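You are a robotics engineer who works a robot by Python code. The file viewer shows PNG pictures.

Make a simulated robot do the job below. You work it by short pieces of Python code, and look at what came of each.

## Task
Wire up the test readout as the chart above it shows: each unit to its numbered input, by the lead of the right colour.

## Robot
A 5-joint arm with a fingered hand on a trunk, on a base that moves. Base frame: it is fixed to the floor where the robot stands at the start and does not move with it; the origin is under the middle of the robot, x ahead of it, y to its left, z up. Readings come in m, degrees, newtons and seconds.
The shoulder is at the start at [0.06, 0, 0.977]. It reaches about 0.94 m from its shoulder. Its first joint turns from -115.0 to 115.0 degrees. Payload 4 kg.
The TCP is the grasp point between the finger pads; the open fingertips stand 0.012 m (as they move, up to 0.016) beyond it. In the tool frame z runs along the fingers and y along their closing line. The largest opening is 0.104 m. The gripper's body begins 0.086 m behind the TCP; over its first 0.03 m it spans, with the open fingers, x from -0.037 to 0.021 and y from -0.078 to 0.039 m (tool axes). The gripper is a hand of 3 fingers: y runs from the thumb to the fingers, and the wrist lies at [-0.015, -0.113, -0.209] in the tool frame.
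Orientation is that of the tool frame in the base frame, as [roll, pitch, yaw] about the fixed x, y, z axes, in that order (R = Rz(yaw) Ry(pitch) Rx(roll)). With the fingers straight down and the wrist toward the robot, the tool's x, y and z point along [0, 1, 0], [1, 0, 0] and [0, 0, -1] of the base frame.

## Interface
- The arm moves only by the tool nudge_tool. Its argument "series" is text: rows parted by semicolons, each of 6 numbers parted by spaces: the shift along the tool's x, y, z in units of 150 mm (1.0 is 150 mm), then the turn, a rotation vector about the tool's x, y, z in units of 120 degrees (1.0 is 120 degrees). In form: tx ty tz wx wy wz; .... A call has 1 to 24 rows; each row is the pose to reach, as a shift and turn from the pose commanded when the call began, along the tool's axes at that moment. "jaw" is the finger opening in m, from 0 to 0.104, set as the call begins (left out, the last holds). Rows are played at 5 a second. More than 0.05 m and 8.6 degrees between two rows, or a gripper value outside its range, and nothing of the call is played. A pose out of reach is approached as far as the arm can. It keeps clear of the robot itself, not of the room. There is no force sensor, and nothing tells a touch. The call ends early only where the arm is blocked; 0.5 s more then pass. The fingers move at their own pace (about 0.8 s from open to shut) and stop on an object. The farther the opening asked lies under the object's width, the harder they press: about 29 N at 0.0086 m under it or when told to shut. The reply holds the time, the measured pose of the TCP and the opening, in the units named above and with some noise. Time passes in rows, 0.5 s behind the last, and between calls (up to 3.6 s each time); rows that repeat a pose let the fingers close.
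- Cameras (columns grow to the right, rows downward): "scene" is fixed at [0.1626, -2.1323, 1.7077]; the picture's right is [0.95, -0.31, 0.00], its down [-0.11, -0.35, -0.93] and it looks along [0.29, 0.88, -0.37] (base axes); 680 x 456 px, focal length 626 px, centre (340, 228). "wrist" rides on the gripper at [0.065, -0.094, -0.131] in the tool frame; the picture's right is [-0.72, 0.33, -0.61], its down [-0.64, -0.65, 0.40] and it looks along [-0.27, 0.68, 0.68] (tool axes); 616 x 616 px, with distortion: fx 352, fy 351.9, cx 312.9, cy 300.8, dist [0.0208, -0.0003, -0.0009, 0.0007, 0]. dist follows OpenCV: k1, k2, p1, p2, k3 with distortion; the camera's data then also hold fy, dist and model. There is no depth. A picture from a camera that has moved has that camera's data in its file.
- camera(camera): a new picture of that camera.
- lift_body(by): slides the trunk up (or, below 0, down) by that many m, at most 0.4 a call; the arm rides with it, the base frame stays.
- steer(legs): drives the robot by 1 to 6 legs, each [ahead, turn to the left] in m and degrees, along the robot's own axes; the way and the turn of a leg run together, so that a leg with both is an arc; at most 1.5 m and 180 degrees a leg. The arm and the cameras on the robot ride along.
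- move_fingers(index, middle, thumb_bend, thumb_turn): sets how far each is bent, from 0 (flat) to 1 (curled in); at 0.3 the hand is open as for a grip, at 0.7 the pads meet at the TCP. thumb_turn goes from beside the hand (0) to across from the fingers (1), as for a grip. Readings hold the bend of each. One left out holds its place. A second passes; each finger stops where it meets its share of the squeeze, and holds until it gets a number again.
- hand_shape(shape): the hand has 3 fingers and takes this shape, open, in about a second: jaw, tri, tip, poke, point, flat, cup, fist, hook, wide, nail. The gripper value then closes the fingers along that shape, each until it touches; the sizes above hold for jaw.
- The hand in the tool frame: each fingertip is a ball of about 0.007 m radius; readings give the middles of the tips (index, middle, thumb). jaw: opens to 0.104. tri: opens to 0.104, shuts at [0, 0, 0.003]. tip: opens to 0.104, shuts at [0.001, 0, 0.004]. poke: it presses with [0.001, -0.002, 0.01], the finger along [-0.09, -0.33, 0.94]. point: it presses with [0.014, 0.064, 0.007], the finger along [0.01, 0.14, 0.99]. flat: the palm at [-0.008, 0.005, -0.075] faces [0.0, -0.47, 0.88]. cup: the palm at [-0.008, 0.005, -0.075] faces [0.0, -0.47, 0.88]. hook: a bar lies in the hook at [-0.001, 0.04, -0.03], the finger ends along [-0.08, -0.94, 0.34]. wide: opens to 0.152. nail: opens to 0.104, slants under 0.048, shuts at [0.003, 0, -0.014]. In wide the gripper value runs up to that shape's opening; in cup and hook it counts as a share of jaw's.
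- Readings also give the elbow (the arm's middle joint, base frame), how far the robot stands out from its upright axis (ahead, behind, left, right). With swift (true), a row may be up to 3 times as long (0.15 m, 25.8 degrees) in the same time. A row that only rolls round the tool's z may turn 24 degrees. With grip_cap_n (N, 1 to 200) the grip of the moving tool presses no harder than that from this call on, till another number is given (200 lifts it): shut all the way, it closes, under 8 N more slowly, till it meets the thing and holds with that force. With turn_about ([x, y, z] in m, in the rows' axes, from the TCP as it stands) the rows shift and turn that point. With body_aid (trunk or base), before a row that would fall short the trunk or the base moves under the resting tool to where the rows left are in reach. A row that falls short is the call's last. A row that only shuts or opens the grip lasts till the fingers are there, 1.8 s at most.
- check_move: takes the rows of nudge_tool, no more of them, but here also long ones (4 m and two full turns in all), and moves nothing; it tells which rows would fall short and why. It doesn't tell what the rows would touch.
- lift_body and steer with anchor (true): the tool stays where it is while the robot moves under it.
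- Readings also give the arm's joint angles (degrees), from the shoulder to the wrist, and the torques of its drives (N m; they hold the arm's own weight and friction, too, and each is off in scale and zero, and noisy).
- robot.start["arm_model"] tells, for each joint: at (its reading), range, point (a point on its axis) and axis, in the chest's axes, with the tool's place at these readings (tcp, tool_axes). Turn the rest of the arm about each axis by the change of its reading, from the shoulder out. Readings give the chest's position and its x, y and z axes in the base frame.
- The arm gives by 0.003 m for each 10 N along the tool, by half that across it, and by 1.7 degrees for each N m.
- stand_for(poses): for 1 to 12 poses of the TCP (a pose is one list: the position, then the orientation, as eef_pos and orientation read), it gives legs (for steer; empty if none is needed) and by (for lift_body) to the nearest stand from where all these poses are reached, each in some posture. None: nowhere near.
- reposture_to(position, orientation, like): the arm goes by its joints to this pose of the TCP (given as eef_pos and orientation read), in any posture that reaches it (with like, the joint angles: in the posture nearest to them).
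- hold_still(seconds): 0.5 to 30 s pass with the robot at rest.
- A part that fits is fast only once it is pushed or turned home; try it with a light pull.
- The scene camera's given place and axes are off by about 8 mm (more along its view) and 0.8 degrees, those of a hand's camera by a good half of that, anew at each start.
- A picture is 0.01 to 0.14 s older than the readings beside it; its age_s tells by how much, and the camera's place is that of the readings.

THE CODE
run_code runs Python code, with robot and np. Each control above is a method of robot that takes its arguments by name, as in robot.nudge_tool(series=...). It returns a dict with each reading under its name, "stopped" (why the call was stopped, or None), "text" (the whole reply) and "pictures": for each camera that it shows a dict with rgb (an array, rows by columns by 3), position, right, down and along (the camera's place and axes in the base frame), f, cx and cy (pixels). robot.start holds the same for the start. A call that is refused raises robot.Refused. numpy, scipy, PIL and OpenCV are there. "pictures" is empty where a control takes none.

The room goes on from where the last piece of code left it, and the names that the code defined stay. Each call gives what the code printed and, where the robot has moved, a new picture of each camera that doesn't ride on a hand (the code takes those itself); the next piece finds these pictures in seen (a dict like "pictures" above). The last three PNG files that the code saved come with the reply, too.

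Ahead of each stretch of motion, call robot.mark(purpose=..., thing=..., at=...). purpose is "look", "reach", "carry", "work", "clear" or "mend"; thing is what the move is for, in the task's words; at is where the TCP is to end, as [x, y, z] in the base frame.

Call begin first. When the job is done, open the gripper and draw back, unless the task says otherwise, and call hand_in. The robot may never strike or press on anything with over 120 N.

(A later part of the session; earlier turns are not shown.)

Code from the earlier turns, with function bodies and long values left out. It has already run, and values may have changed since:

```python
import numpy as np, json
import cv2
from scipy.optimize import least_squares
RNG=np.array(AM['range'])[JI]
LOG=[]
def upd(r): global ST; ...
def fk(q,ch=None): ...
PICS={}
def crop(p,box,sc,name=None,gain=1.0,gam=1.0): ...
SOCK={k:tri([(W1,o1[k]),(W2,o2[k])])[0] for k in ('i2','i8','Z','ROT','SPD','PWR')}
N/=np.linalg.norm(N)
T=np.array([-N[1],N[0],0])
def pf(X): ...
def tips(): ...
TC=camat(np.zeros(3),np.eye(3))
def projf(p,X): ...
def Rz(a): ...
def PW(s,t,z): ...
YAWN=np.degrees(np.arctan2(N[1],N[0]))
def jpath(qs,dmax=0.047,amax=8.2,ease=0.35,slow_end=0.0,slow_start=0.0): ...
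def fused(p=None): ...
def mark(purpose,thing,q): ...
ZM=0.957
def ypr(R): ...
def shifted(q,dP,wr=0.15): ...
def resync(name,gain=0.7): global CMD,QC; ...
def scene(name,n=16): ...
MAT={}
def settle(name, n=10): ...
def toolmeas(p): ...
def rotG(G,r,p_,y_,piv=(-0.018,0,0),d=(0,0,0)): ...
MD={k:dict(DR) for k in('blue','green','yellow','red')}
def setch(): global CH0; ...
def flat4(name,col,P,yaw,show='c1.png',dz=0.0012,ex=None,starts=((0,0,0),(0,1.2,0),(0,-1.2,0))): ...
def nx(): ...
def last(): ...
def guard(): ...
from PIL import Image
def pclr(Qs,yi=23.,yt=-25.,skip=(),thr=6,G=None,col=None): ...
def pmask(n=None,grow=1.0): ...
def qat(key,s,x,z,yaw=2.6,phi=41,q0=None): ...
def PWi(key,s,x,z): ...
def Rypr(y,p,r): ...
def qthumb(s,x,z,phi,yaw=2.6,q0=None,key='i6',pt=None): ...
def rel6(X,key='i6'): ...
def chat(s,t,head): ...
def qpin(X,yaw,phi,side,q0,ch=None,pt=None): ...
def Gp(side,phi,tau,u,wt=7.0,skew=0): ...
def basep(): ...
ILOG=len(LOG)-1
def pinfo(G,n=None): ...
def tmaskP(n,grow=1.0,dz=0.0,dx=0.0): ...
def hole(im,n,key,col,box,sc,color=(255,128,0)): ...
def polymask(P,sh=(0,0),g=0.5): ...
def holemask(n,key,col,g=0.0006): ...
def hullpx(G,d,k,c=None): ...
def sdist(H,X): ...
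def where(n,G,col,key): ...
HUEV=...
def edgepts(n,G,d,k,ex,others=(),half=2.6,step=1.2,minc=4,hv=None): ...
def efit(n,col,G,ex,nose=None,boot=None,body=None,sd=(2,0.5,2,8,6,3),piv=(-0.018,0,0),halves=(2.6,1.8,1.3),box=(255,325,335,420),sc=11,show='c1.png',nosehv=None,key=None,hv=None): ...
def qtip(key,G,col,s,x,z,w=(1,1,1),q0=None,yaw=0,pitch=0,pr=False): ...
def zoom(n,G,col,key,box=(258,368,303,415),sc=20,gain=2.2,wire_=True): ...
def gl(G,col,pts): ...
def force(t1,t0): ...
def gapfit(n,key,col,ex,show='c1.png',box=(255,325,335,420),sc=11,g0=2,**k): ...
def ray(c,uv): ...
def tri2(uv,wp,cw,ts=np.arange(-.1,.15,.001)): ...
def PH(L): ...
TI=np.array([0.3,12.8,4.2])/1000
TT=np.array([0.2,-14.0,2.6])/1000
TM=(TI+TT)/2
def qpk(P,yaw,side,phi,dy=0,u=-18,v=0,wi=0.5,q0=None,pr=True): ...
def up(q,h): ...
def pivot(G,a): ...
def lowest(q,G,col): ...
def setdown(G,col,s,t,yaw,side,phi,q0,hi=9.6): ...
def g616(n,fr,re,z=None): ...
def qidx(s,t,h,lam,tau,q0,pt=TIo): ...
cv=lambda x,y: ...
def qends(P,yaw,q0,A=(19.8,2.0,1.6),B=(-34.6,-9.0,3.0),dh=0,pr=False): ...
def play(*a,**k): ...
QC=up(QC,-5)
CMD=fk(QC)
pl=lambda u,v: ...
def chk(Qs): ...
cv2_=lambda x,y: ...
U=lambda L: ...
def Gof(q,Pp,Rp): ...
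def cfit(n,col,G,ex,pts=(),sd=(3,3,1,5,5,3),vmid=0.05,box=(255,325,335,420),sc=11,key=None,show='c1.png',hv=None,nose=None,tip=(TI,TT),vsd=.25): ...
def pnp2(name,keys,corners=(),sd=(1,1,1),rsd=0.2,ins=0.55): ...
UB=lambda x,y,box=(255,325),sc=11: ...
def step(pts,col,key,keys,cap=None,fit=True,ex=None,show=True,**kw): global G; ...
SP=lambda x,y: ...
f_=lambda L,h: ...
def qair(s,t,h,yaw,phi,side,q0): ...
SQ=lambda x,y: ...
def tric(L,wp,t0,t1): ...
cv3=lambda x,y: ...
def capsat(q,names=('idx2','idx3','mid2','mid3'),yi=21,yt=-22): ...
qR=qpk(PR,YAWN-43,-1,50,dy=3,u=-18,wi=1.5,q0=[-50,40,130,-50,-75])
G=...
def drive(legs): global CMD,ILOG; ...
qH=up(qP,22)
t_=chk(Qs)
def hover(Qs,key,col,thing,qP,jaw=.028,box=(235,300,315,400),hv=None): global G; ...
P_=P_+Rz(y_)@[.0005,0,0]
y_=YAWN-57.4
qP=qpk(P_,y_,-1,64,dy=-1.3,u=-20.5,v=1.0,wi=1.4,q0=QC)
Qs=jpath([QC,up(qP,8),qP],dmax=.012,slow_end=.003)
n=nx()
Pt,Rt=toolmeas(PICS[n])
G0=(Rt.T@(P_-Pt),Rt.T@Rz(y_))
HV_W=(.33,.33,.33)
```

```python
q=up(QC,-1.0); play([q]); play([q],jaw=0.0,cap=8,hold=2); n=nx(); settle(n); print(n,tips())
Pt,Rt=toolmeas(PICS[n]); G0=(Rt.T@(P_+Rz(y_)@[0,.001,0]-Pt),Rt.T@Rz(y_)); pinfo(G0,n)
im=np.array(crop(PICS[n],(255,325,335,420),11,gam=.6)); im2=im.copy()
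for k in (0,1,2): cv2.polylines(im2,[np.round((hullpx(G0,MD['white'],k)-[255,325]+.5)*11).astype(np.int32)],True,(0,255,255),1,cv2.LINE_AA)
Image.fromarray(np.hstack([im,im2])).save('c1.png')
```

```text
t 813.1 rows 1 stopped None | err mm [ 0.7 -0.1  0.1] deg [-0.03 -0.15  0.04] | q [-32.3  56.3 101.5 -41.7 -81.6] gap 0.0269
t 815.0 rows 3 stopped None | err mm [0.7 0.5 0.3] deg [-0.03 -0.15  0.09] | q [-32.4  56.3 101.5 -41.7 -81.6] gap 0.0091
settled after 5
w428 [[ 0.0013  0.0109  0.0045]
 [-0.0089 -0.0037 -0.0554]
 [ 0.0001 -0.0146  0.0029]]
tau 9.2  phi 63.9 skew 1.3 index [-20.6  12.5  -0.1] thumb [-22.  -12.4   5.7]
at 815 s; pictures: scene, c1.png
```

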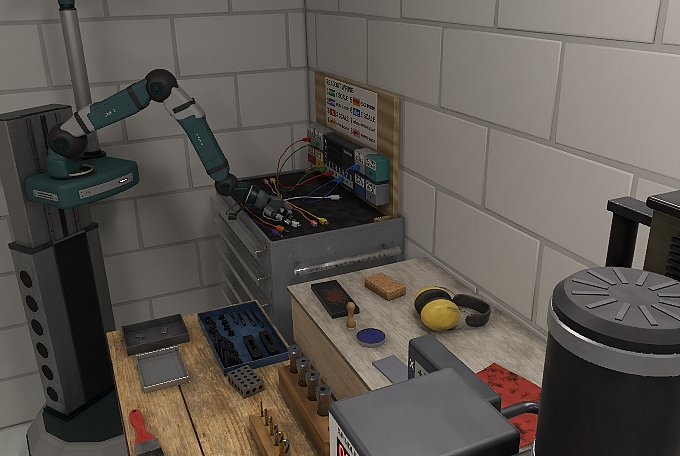

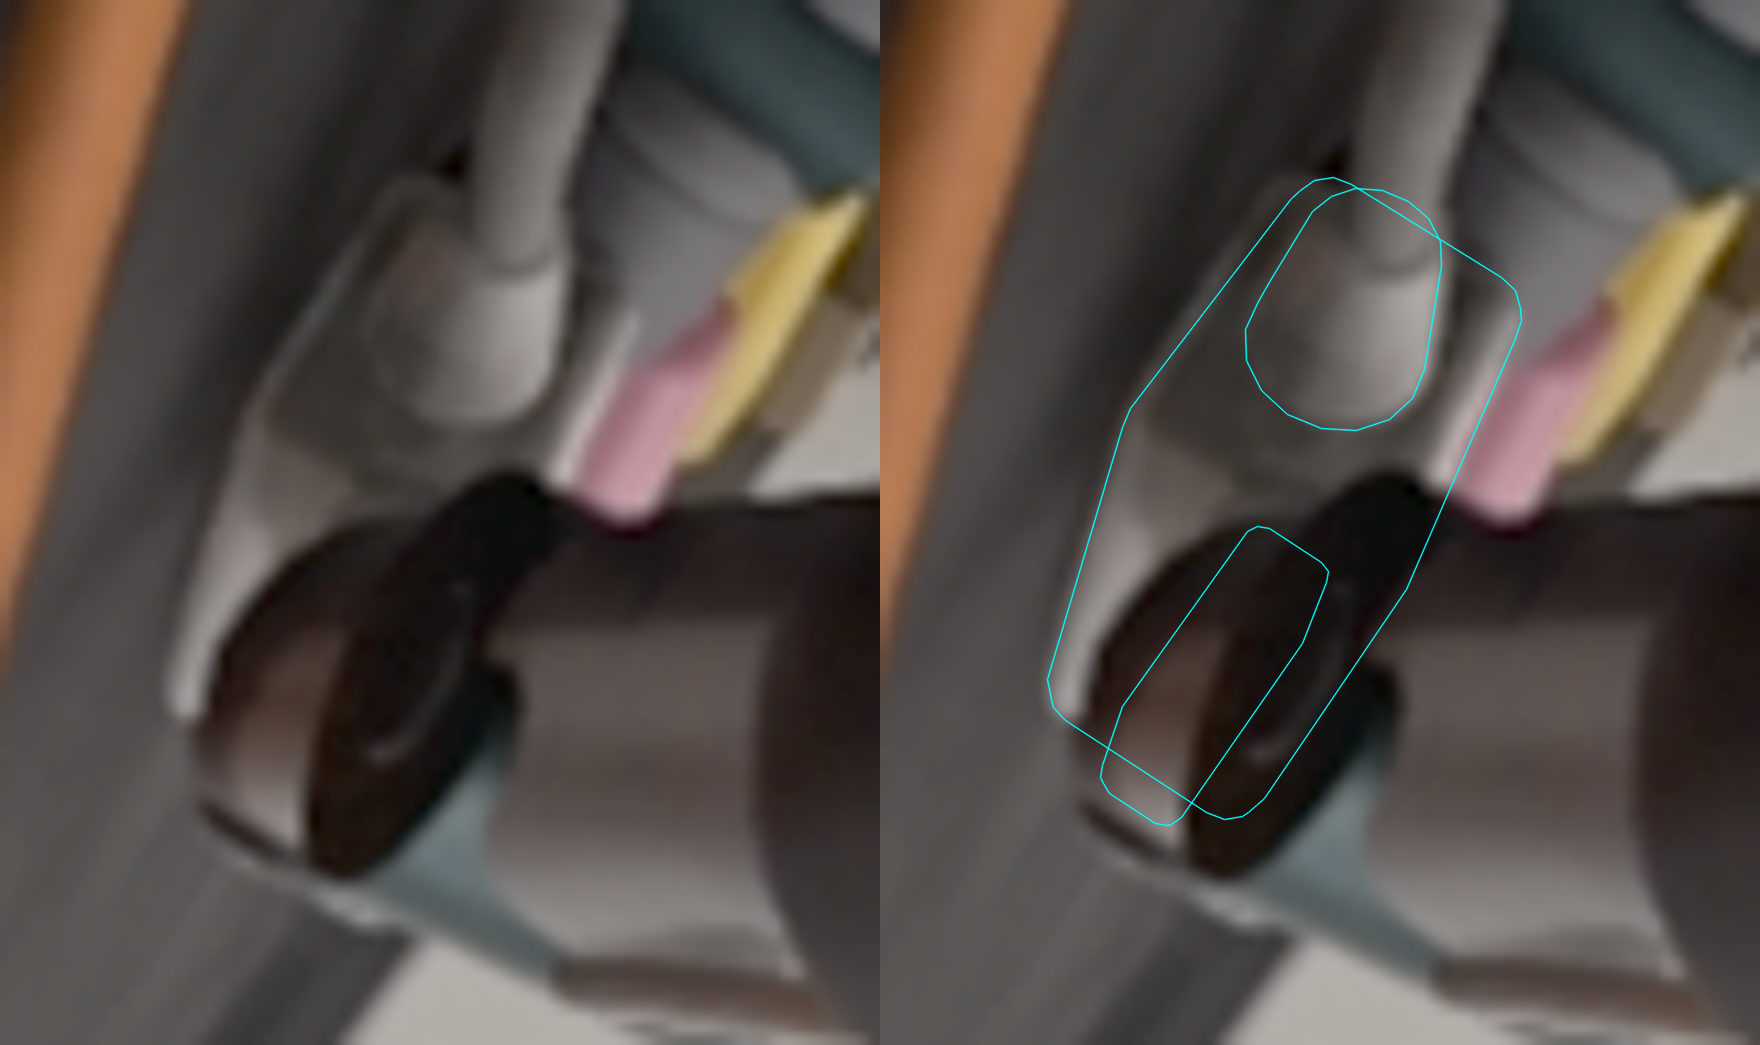

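```python
G=G0; MAT.pop('whiteR')
def qel(s,t,h,el,j5,q0,pt=TM):
    "pinch at (s,t,h mm), roll axis el degrees below level, wrist roll j5"
    X=PW(s,t,ZM+h/1000); q0=np.array(q0,float)
    def f(x):
        q=np.r_[x,j5]; P,R=fk(q); a=R@np.array([0,.6,.8]); return np.r_[(P+R@pt-X)*1e3,np.degrees(np.arcsin(-a[2]))-el]
    s_=least_squares(f,np.clip(q0[:4],RNG[:4,0]+.6,RNG[:4,1]-.6),bounds=(RNG[:4,0]+.5,RNG[:4,1]-.5))
    if np.abs(s_.fun).max()>.5: print('!! qel',s_.fun.round(1))
    return np.r_[s_.x,j5]
W=[QC,up(QC,14)]; q=QC
for a in [(-.25,-.345,90,25,-81),(-.17,-.28,290,10,-81),(-.085,-.25,470,-5,-81),(-.10,-.25,565,-10,-81)]:
    q=qel(*a,q); W.append(q); print(q.round(1),ypr(Rz(YAWN).T@fk(q)[1]@G[1]))
Qs=jpath(W,dmax=.04,slow_start=.006,slow_end=.008); t_=chk(Qs); print(len(Qs),pclr(Qs[2:],yi=13,yt=-14,thr=8,G=G,col='white'),t_)
if t_.startswith('every'):
    mark('carry','white plug',Qs[-1]); play(Qs,cap=11); n=nx(); settle(n); print(n,tips())
    c=scene('s107'); crop(c,(180,0,420,250),4,'c2.png',gam=.7); crop(PICS[n],(255,325,335,420),8,'c1.png',gam=.6)
```

```text
[-33.7  45.1 106.6 -36.7 -81. ] [-56.3  -0.6   1.1]
[-40.7  31.4 100.6 -32.  -81. ] [-50.3 -12.7  10. ]
[-44.2  33.3  76.3 -24.6 -81. ] [-50.  -24.5  19.8]
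[-44.   28.5  71.8 -20.4 -81. ] [-51.8 -28.3  23.5]
19 [] every row is in reach
fingertips at the last pose, as now bent (base frame): [[0.731, -0.163, 1.527], [0.675, -0.137, 1.53], [0.714, -0.182, 1.522]]
t 819.3 rows 19 stopped None | err mm [-0.7  0.5 -0.5] deg [ 0.03  0.16 -0.07] | q [-44.   28.5  71.9 -20.3 -81. ] gap 0.01
settled after 7
w429 [[ 0.0013  0.0109  0.0045]
 [-0.0097 -0.003  -0.0577]
 [ 0.0001 -0.0146  0.0029]]
at 821 s; pictures: scene, c2.png, c1.png
```

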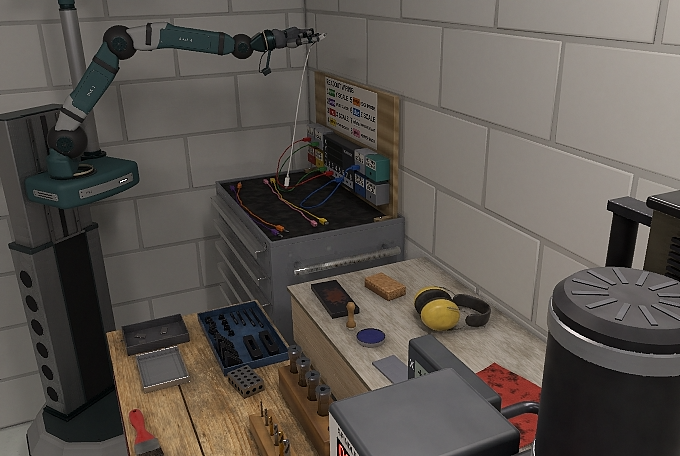

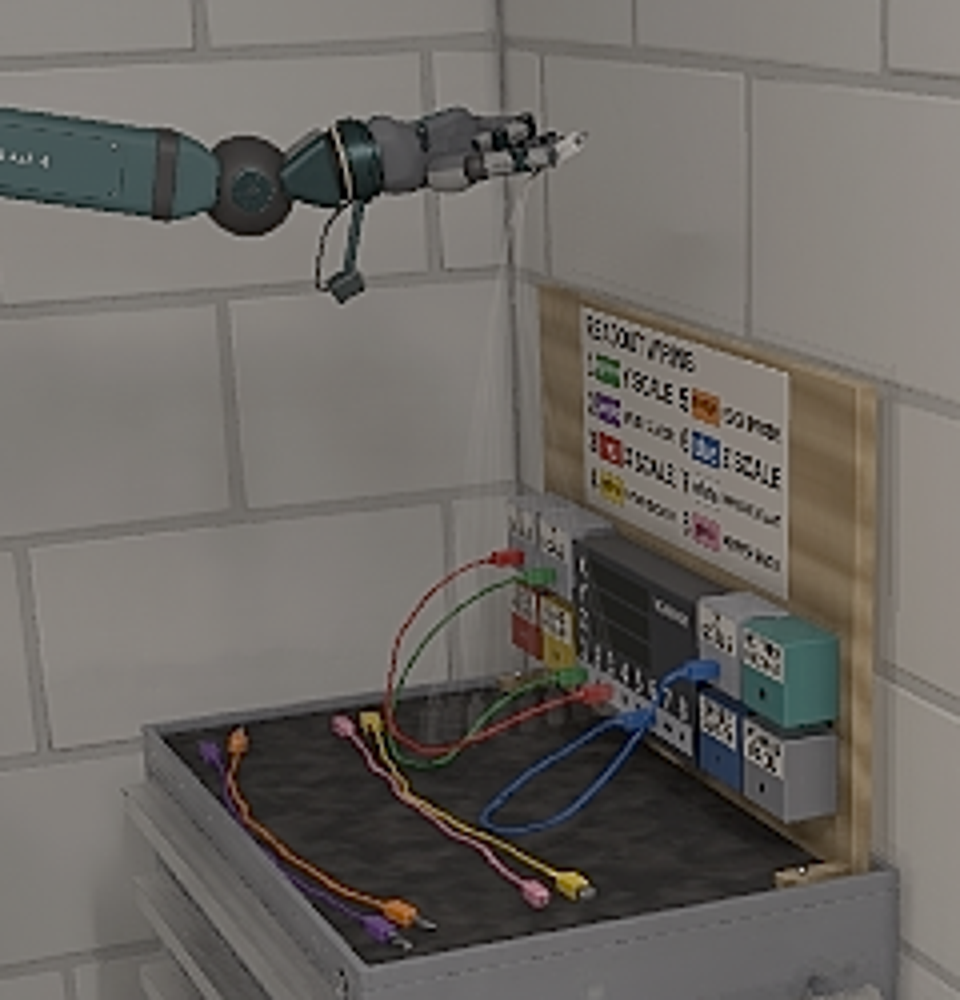

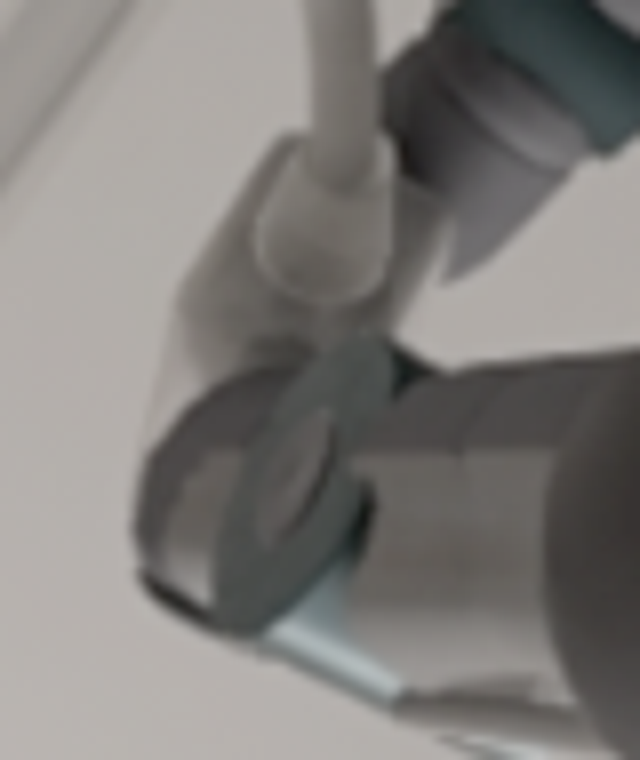

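```python
W=[QC]; q=QC
for a in [(-.185,-.17,565,-10,-81),(-.195,-.02,555,-10,-81),(-.195,.04,525,-8,-81)]:
    q=qel(*a,q); W.append(q); print(q.round(1),ypr(Rz(YAWN).T@fk(q)[1]@G[1]))
Qs=jpath(W,dmax=.028,slow_start=.005,slow_end=.004); t_=chk(Qs); print(len(Qs),t_)
if t_.startswith('every'):
    play(Qs); 
    ims=[np.array(crop(robot.camera(camera='scene')['pictures']['scene'],(200,100,340,230),4,gam=.7)) for i in range(6)]
    Image.fromarray(np.vstack([np.hstack(ims[:3]),np.hstack(ims[3:])])).save('c1.png')
```

```text
[-49.3  11.3  96.4 -27.7 -81. ] [-46.5 -28.3  23.5]
[-62.    9.3 100.5 -29.9 -81. ] [-33.9 -28.3  23.5]
[-66.9  11.5 101.4 -30.9 -81. ] [-28.2 -26.8  22. ]
16 every row is in reach
fingertips at the last pose, as now bent (base frame): [[0.601, 0.118, 1.487], [0.537, 0.121, 1.492], [0.593, 0.094, 1.481]]
t 828.5 rows 16 stopped None | err mm [-1.   0.  -0.1] deg [-0.05  0.14 -0.08] | q [-66.9  11.3 101.5 -30.7 -81. ] gap 0.011
at 829 s; pictures: scene, c1.png
```

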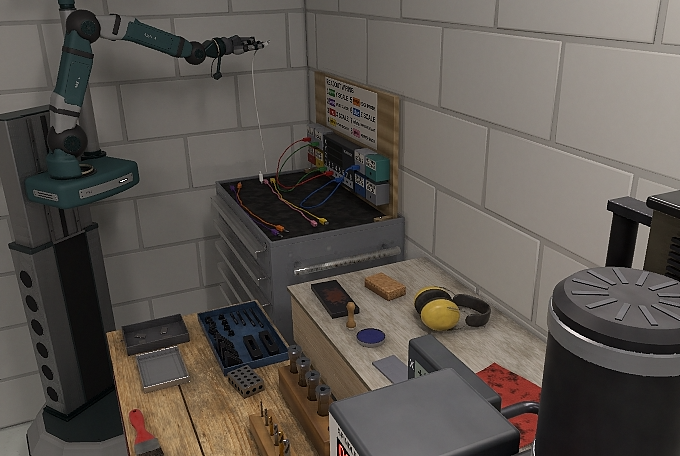

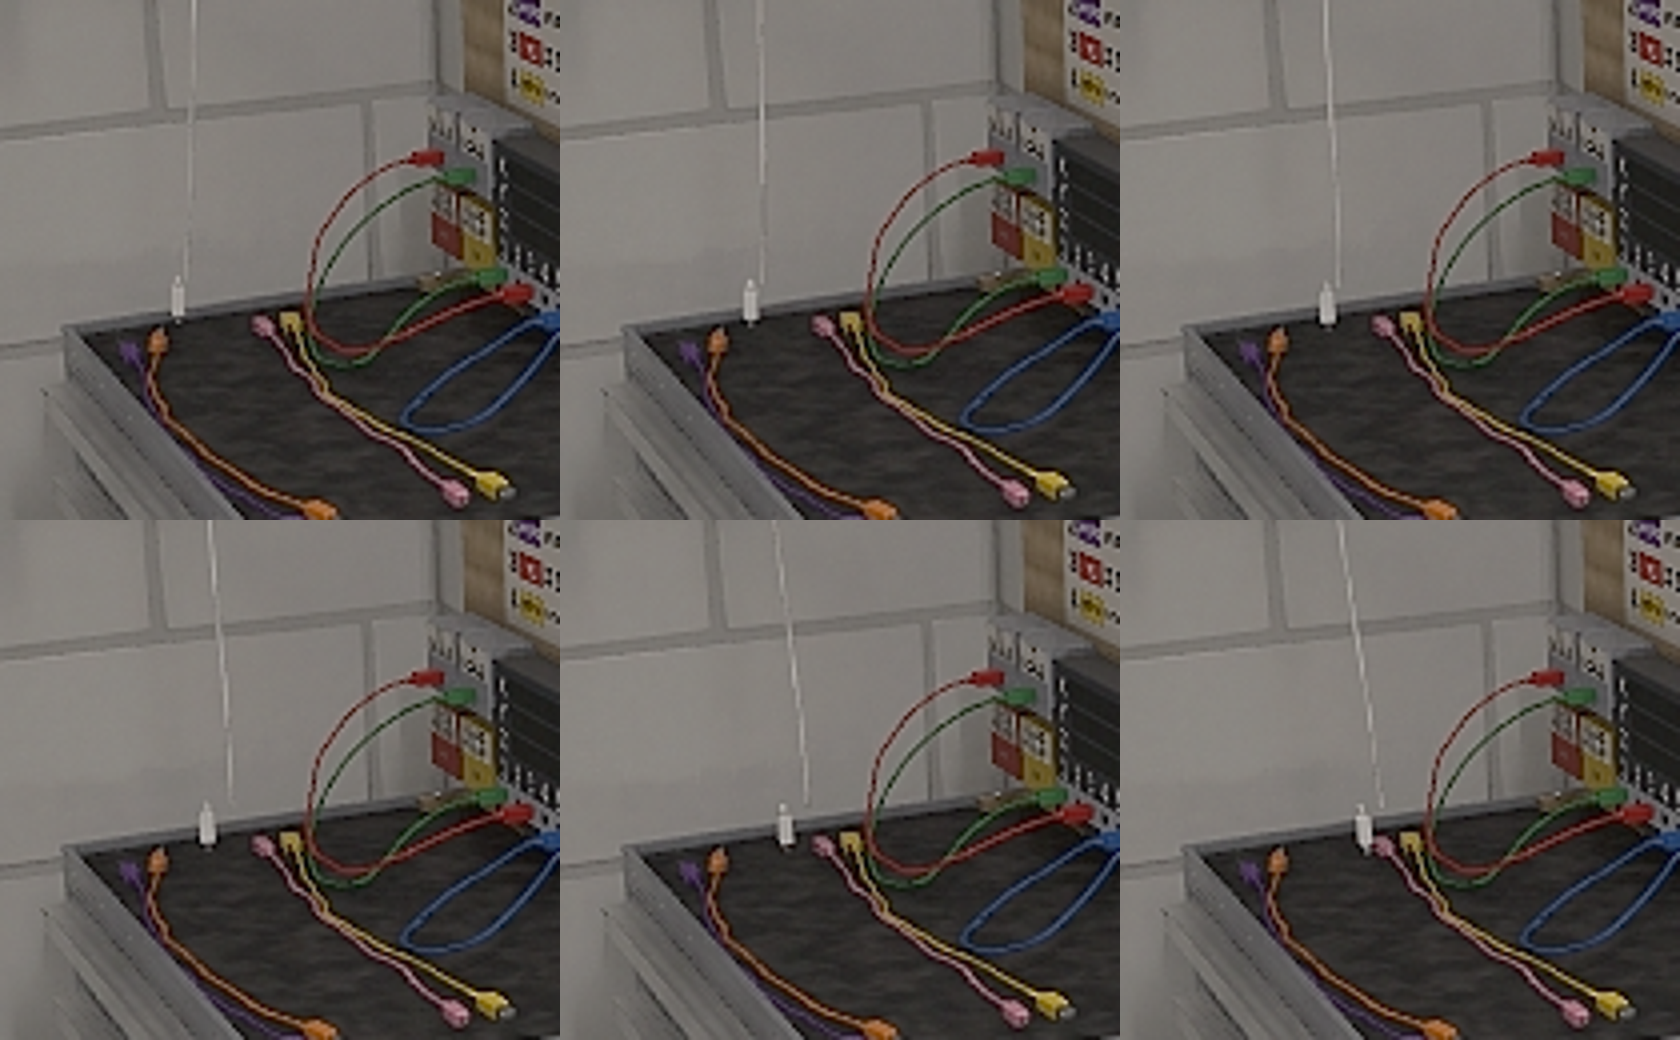

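```python
W=[QC]; q=QC
for a in [(-.208,.043,497,-6,-81),(-.25,.055,440,0,-81),(-.33,.085,330,14,-81),(-.42,.12,200,30,-81)]:
    q=qel(*a,q); W.append(q); print(q.round(1),ypr(Rz(YAWN).T@fk(q)[1]@G[1]))
Qs=jpath(W[:2],dmax=.005)+jpath(W[1:],dmax=.035,slow_start=.008); t_=chk(Qs); print(len(Qs),t_)
if t_.startswith('every'):
    play(Qs); n=nx(); settle(n); c=scene('s108'); crop(c,(150,100,400,250),5,'c1.png',gam=.7); crop(PICS[n],(0,0,616,616),1.6,'c2.png',gam=.7)
```

```text
[-67.4  10.5 106.  -32.5 -81. ] [-27.1 -25.3  20.5]
[-69.4   6.8 116.3 -33.1 -81. ] [-23.6 -20.7  16.4]
[-74.4   3.1 131.  -30.1 -81. ] [-16.2  -9.5   7.6]
[-81.9   7.3 141.9 -29.3 -81. ] [-8.2  3.4 -1.9]
21 every row is in reach
fingertips at the last pose, as now bent (base frame): [[0.365, 0.173, 1.157], [0.316, 0.168, 1.198], [0.364, 0.148, 1.163]]
t 837.2 rows 21 stopped None | err mm [-1.4  0.6 -1.1] deg [-0.08 -0.02  0.01] | q [-81.9   7.2 142.2 -29.4 -81.1] gap 0.0111
settled after 4
at 837 s; pictures: scene, c1.png, c2.png
```

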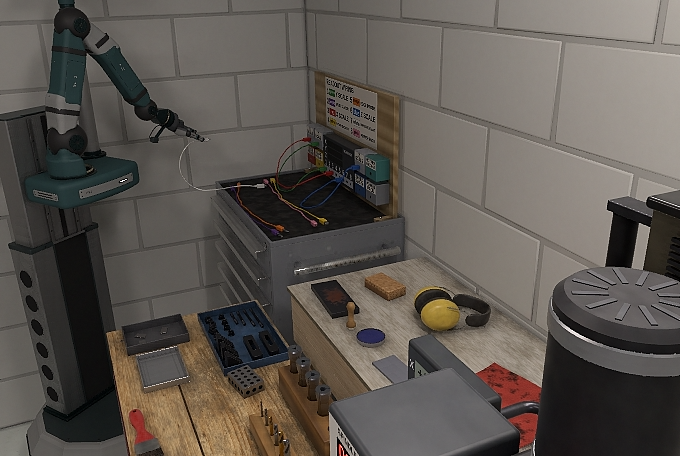

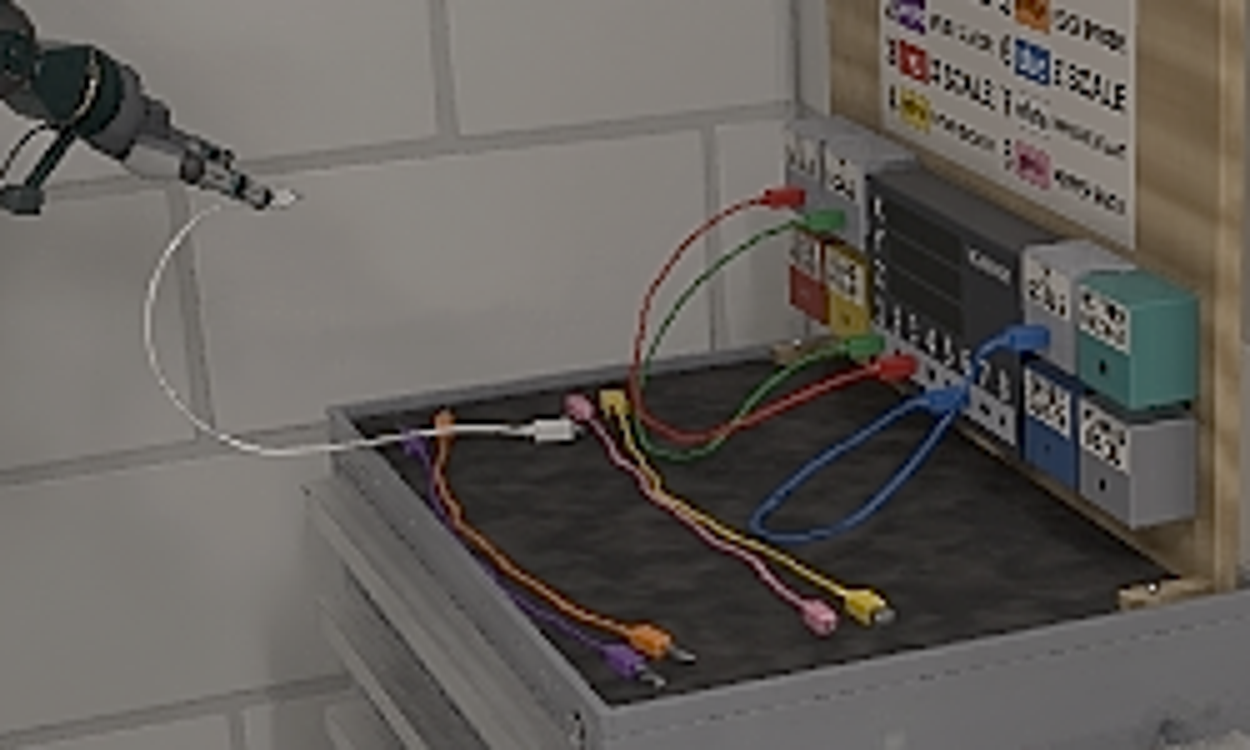

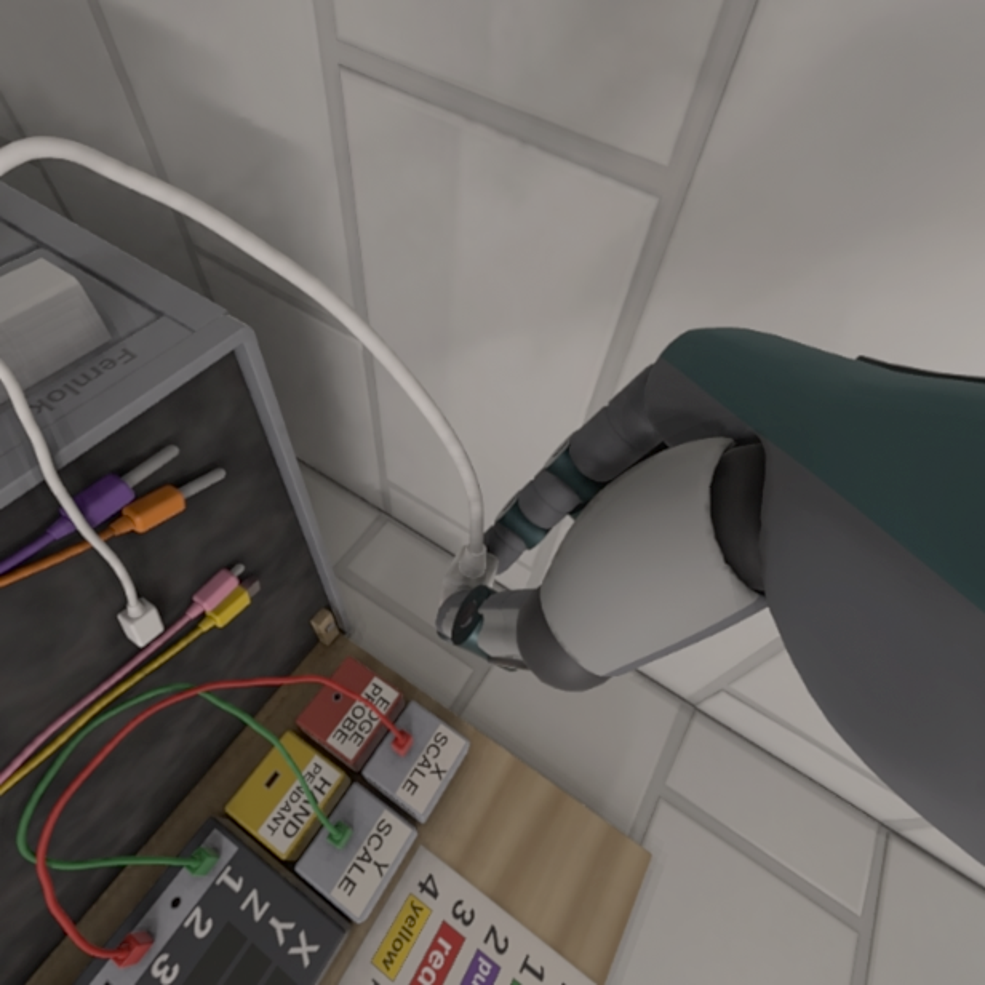

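```python
b=basep(); print(b); robot.mark(purpose='carry',thing='white plug',at=[round(float(v),4) for v in SOCK['HND']-.02*N])
drive([[.34,0]]); n=nx(); settle(n); print(pf(fk(QC)[0])-[0,0,ZM]); c=scene('s109'); crop(c,(150,100,400,250),5,'c1.png',gam=.7); crop(PICS[n],(0,0,616,616),1.6,'c2.png',gam=.7)
```

```text
[ -0.9059  -0.0247 -54.2103]
839.7 stopped None base [ -0.7108  -0.302  -54.0103] err [-1.4 -0.3  0. ]
settled after 4
[-0.2269 -0.1512  0.2021]
at 840 s; pictures: scene, c1.png, c2.png
```

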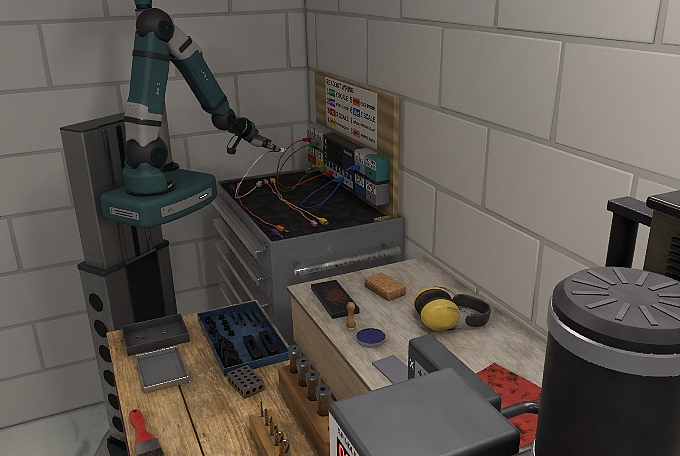

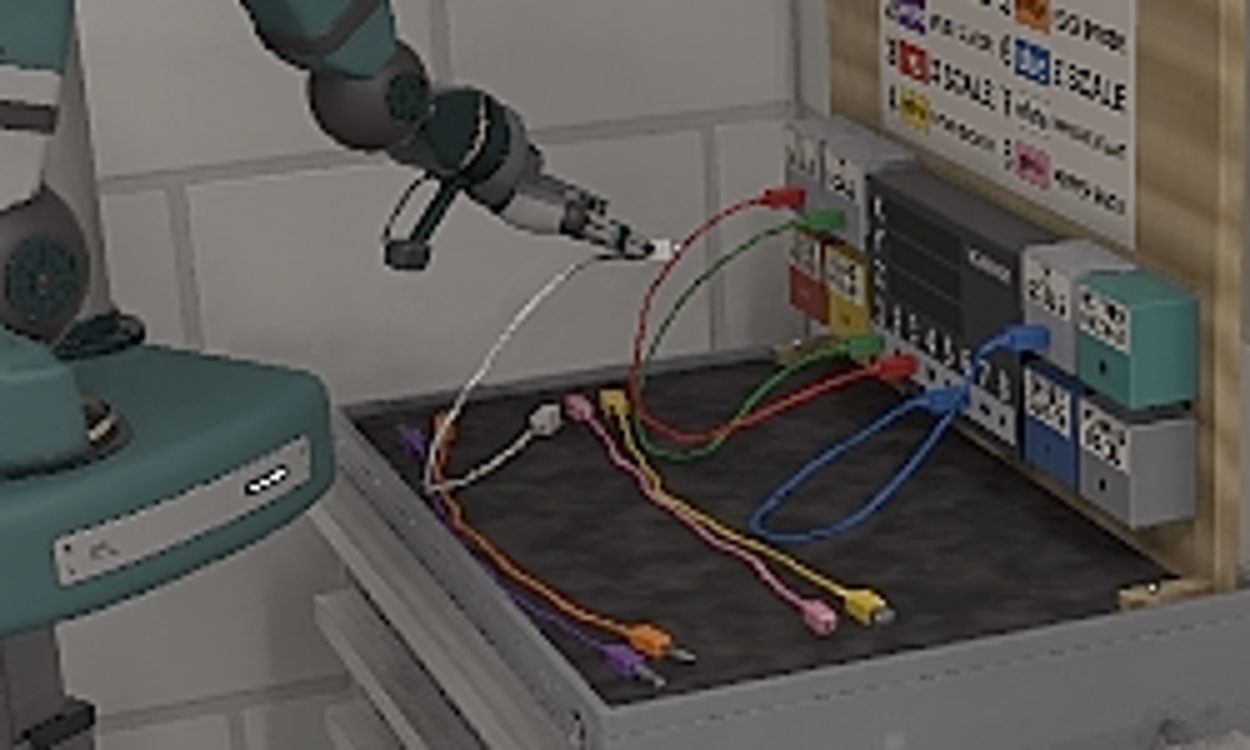

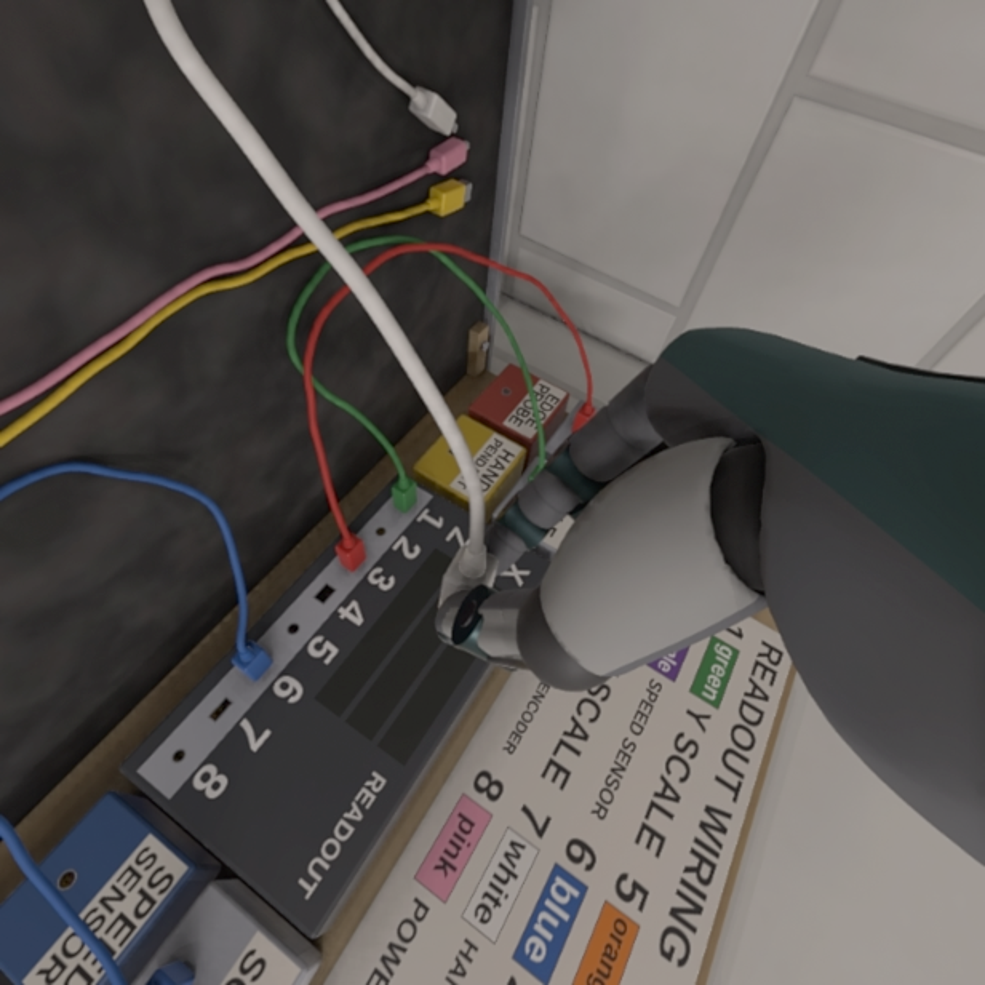

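```python
n=last(); im=np.array(crop(PICS[n],(255,325,335,420),11,gam=.6)); im2=im.copy()
for k in (0,1,2): cv2.polylines(im2,[np.round((hullpx(G,MD['white'],k)-[255,325]+.5)*11).astype(np.int32)],True,(0,255,255),1,cv2.LINE_AA)
Image.fromarray(np.hstack([im,im2])).save('c1.png')
qS=qtip('HND',G,'white',-12,0,0,q0=[-87,55,84,-18,-85],pr=True)
W=[QC,qel(-.15,-.07,150,28,-82,QC),qtip('HND',G,'white',-45,28,22,q0=qS),qS]
Qs=jpath(W,dmax=.035,slow_end=.008); print(len(Qs),pclr(Qs,yi=12,yt=-14,thr=8,G=G,col='white'),chk(Qs))
```

```text
[-88.4  54.   90.1 -27.9 -82.2] [-0.5 -0.3 -1.1]
11 [(-8.2, 'idx3', '~green Y', 8), (-6.5, 'palmI', '~green Y', 10), (-2.2, 'mid3', '~green Y', 8), (4.3, 'mid2', '~green Y', 7), (7.4, 'palmM', '~green Y', 10)] every row is in reach
fingertips at the last pose, as now bent (base frame): [[0.749, 0.132, 1.029], [0.698, 0.119, 1.067], [0.75, 0.106, 1.034]]
at 840 s; pictures: scene, c1.png
```

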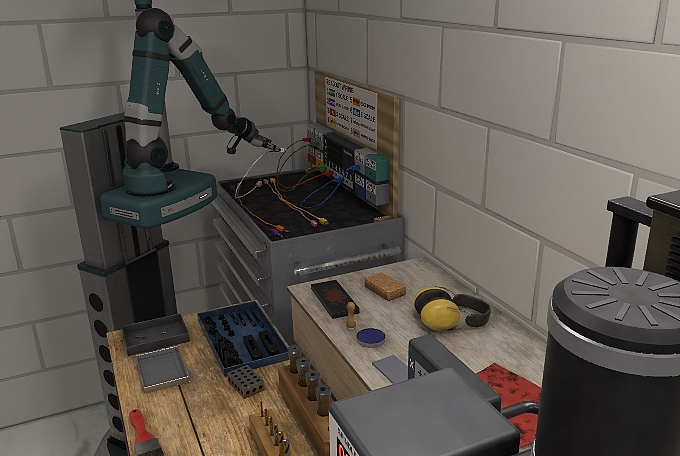

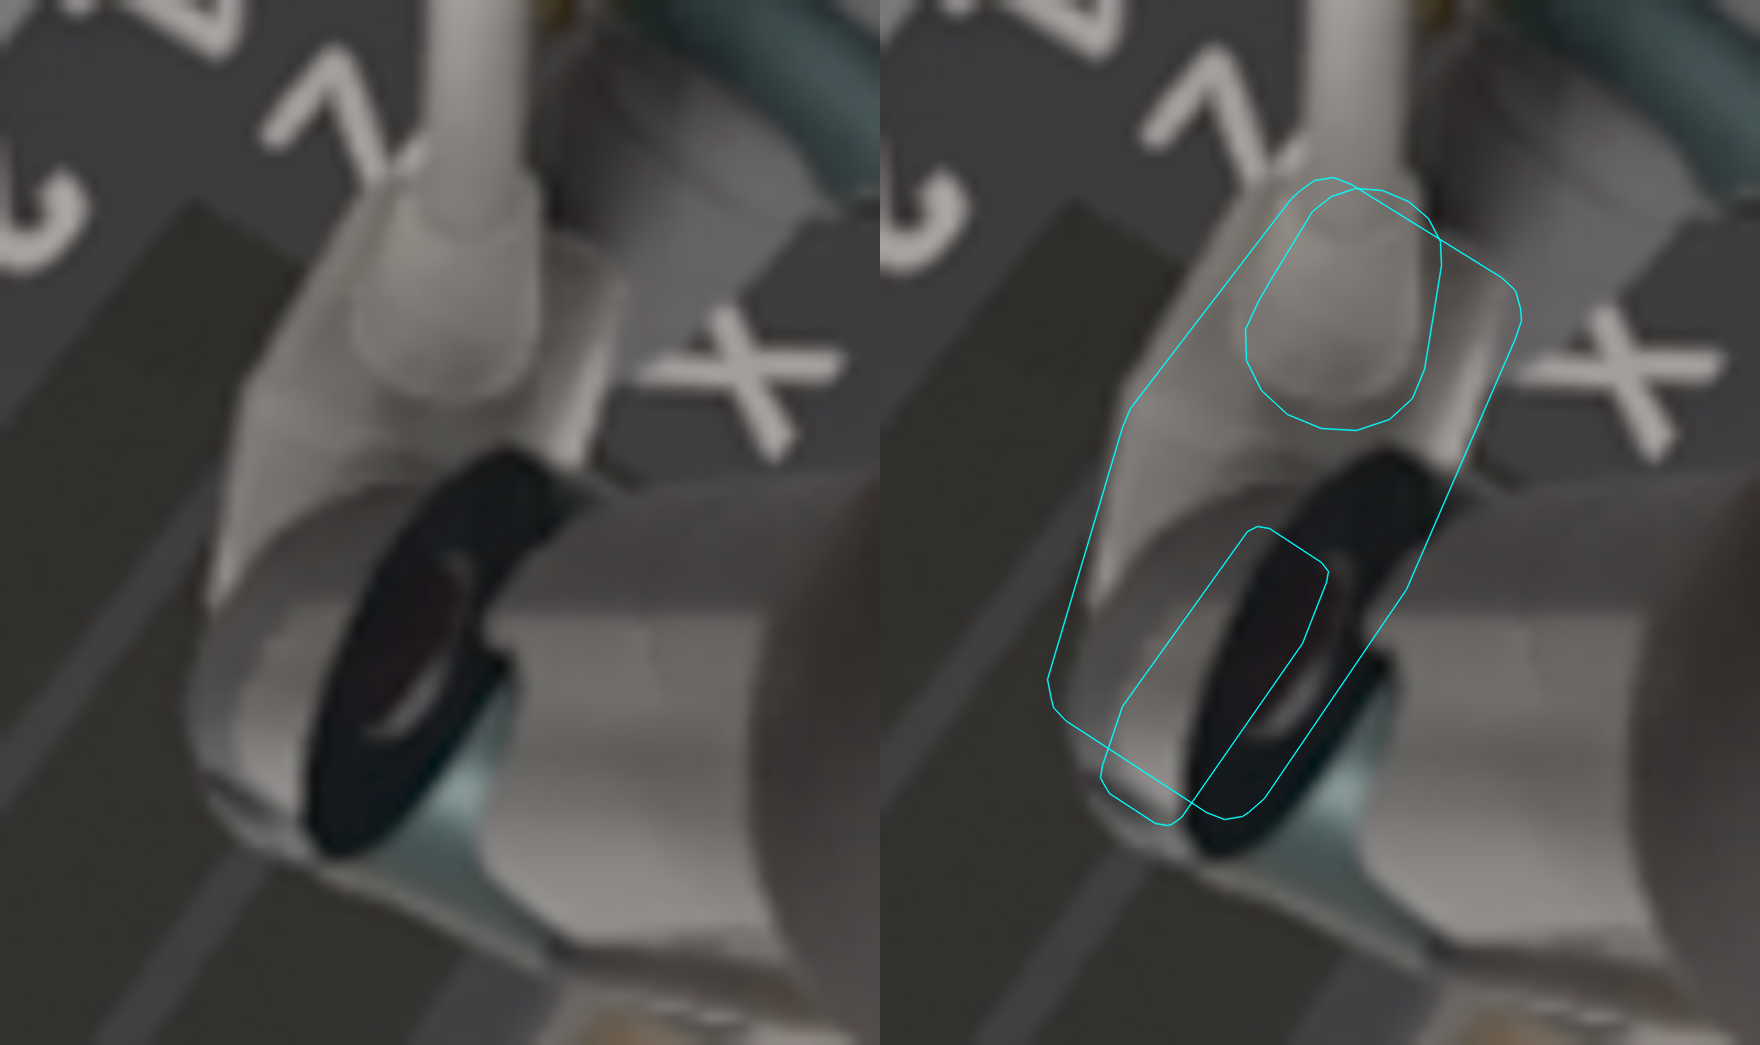

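```python
def mfit(n,col,G,body,nose=None,boot=None,pts=(),sd=(3,3,2,8,8,2),vmid=0.05,vsd=.3,box=(255,325,335,420),sc=11,key=None,show='c1.png',auto=None,hv=None):
    "fit to outline points marked by hand (and, with a mask in auto, to found edges); plug centred between the pads"
    d=MD[col]; po=lambda x:rotG(G,x[3],x[4],x[5],piv=(-.018,0,0),d=x[:3]); x=np.zeros(6); mid=(TI+TT)/2; A2=lambda a:np.zeros((0,2)) if a is None else np.array(a,float); body,nose,boot=A2(body),A2(nose),A2(boot)
    for h in ((None,) if auto is None else (None,1.6,1.2)):
        Xb=body if h is None else np.vstack([body,edgepts(n,po(x),d,0,auto,others=(1,2,3),half=h,hv=hv or HUEV[col])])
        def f(x):
            g=po(x); r=np.r_[sdist(hullpx(g,d,0),Xb)/0.5 if len(Xb) else [],sdist(hullpx(g,d,1),nose)/0.35 if len(nose) else [],sdist(hullpx(g,d,2),boot)/0.6 if len(boot) else []]
            e=[(projf(TC,g[0]+g[1]@np.array(a)/1000)[0]-u)/s_ for a,u,s_ in pts]
            return np.r_[r/(1+r**2/4)**.25,x/np.array(sd),((g[1].T@(mid-g[0]))[1]*1000-vmid)/vsd,np.ravel(e)]
        r=least_squares(f,x,x_scale=[1,1,1,2,2,2],jac='3-point'); x=r.x
    sdv=np.sqrt(np.diag(np.linalg.inv(r.jac.T@r.jac))); Gn=po(x); print('mfit',x.round(1),'sd',sdv.round(1),'n',len(Xb),'cost %.1f'%r.cost); pinfo(Gn,n)
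    if show:
        im=np.array(crop(PICS[n],box,sc,gam=0.6)); px=lambda U:np.round((U-box[:2]+.5)*sc).astype(np.int32)
        for k in (0,1,2): cv2.polylines(im,[px(hullpx(Gn,d,k))],True,(0,255,255),1,cv2.LINE_AA)
        for u in px(np.vstack([Xb,nose,boot])): cv2.circle(im,tuple(int(a) for a in u),3,(255,0,255),-1)
        if key: hole(im,n,key,col,box,sc)
        Image.fromarray(im).save(show)
    return Gn
UL=lambda L,box=(255,325),sc=11:np.array(L,float)/sc+box-.5
G1=mfit(n,'white',G,UL([(365,190),(330,245),(295,305),(262,358),(245,392),(235,450),(222,520),(210,595),(624,290),(615,340),(600,400),(585,460),(565,232),(600,255),(400,172)]),boot=UL([(352,320),(375,370),(445,402),(510,380),(540,320),(543,240)]))
qS=qtip('HND',G1,'white',-12,0,0,q0=[-87,55,84,-18,-85],pr=True)
```

```text
mfit [ 0.6  1.  -0.4 -2.5 -4.9 -0.7] sd [0.5 0.3 0.1 1.  1.  1.4] n 15 cost 11.8
tau 6.7  phi 59.2 skew -0.2 index [-20.8  12.5   1.5] thumb [-22.2 -13.6   4.6]
[-88.3  53.3  88.9 -23.7 -78.4] [-1.7 -1.2 -3.7]
at 840 s; pictures: c1.png
```

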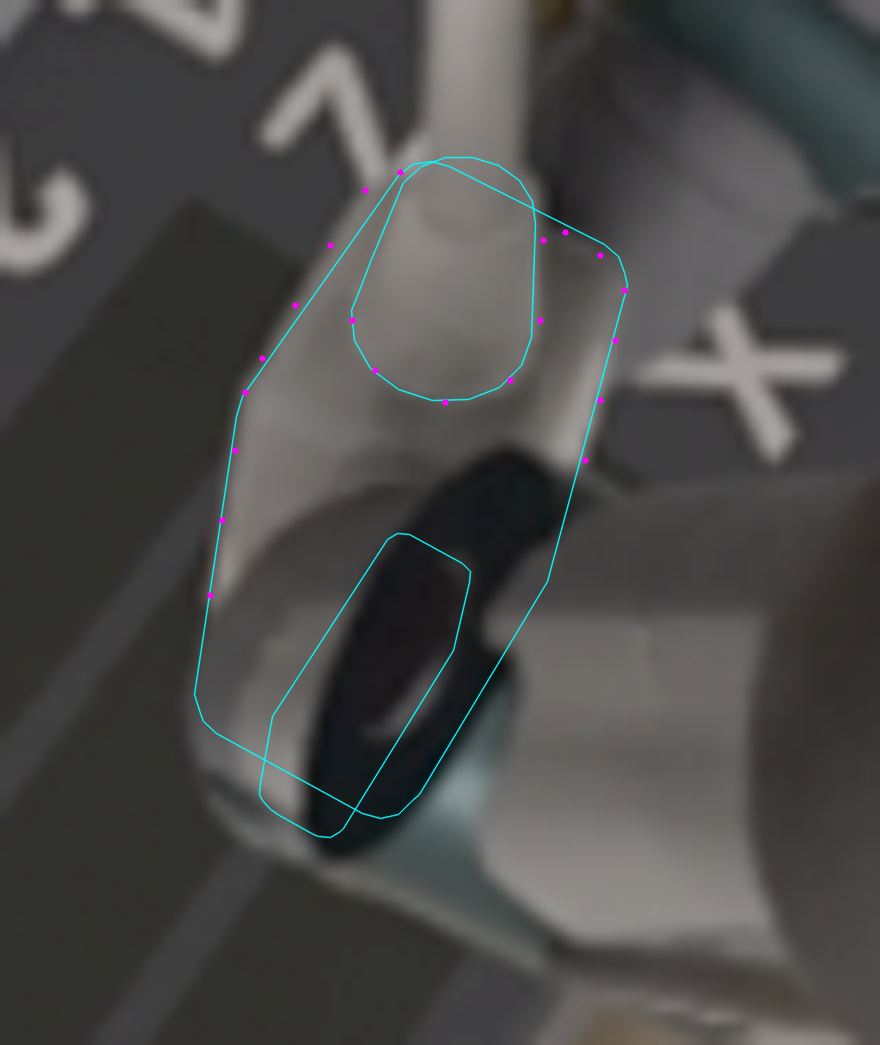

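```python
G=G1; resync(last(),0.5); qS=qtip('HND',G,'white',-12,0,0,q0=[-87,55,84,-18,-85],w=(2,1.5,1),pr=True)
W=[QC,qel(-.15,-.075,150,28,-80,QC),qtip('HND',G,'white',-42,32,20,q0=qS),qS]
Qs=jpath(W,dmax=.035,slow_end=.008); t_=chk(Qs); print(len(Qs),t_)
if t_.startswith('every'):
    mark('carry','white plug',qS); play(Qs); n=nx(); settle(n); print(n,tips())
    crop(PICS[n],(0,200,416,616),2.4,'c2.png',gam=.7); crop(PICS[n],(255,325,335,420),11,'c1.png',gam=.6); c=scene('s110'); crop(c,(205,110,405,250),6,'c3.png',gam=.7)
```

```text
[-88.3  53.3  88.9 -24.  -76.9] [-0.5 -0.6 -4.4]
11 every row is in reach
fingertips at the last pose, as now bent (base frame): [[0.75, 0.132, 1.03], [0.701, 0.121, 1.072], [0.75, 0.106, 1.034]]
t 842.9 rows 11 stopped None | err mm [-1.2  0.5  0.3] deg [-0.08  0.14 -0.01] | q [-88.4  53.2  89.1 -24.  -76.8] gap 0.0095
settled after 5
w432 [[ 0.0021  0.0104  0.0043]
 [-0.0092 -0.0032 -0.0593]
 [-0.0001 -0.0131  0.0029]]
at 843 s; pictures: scene, c2.png, c1.png, c3.png
```

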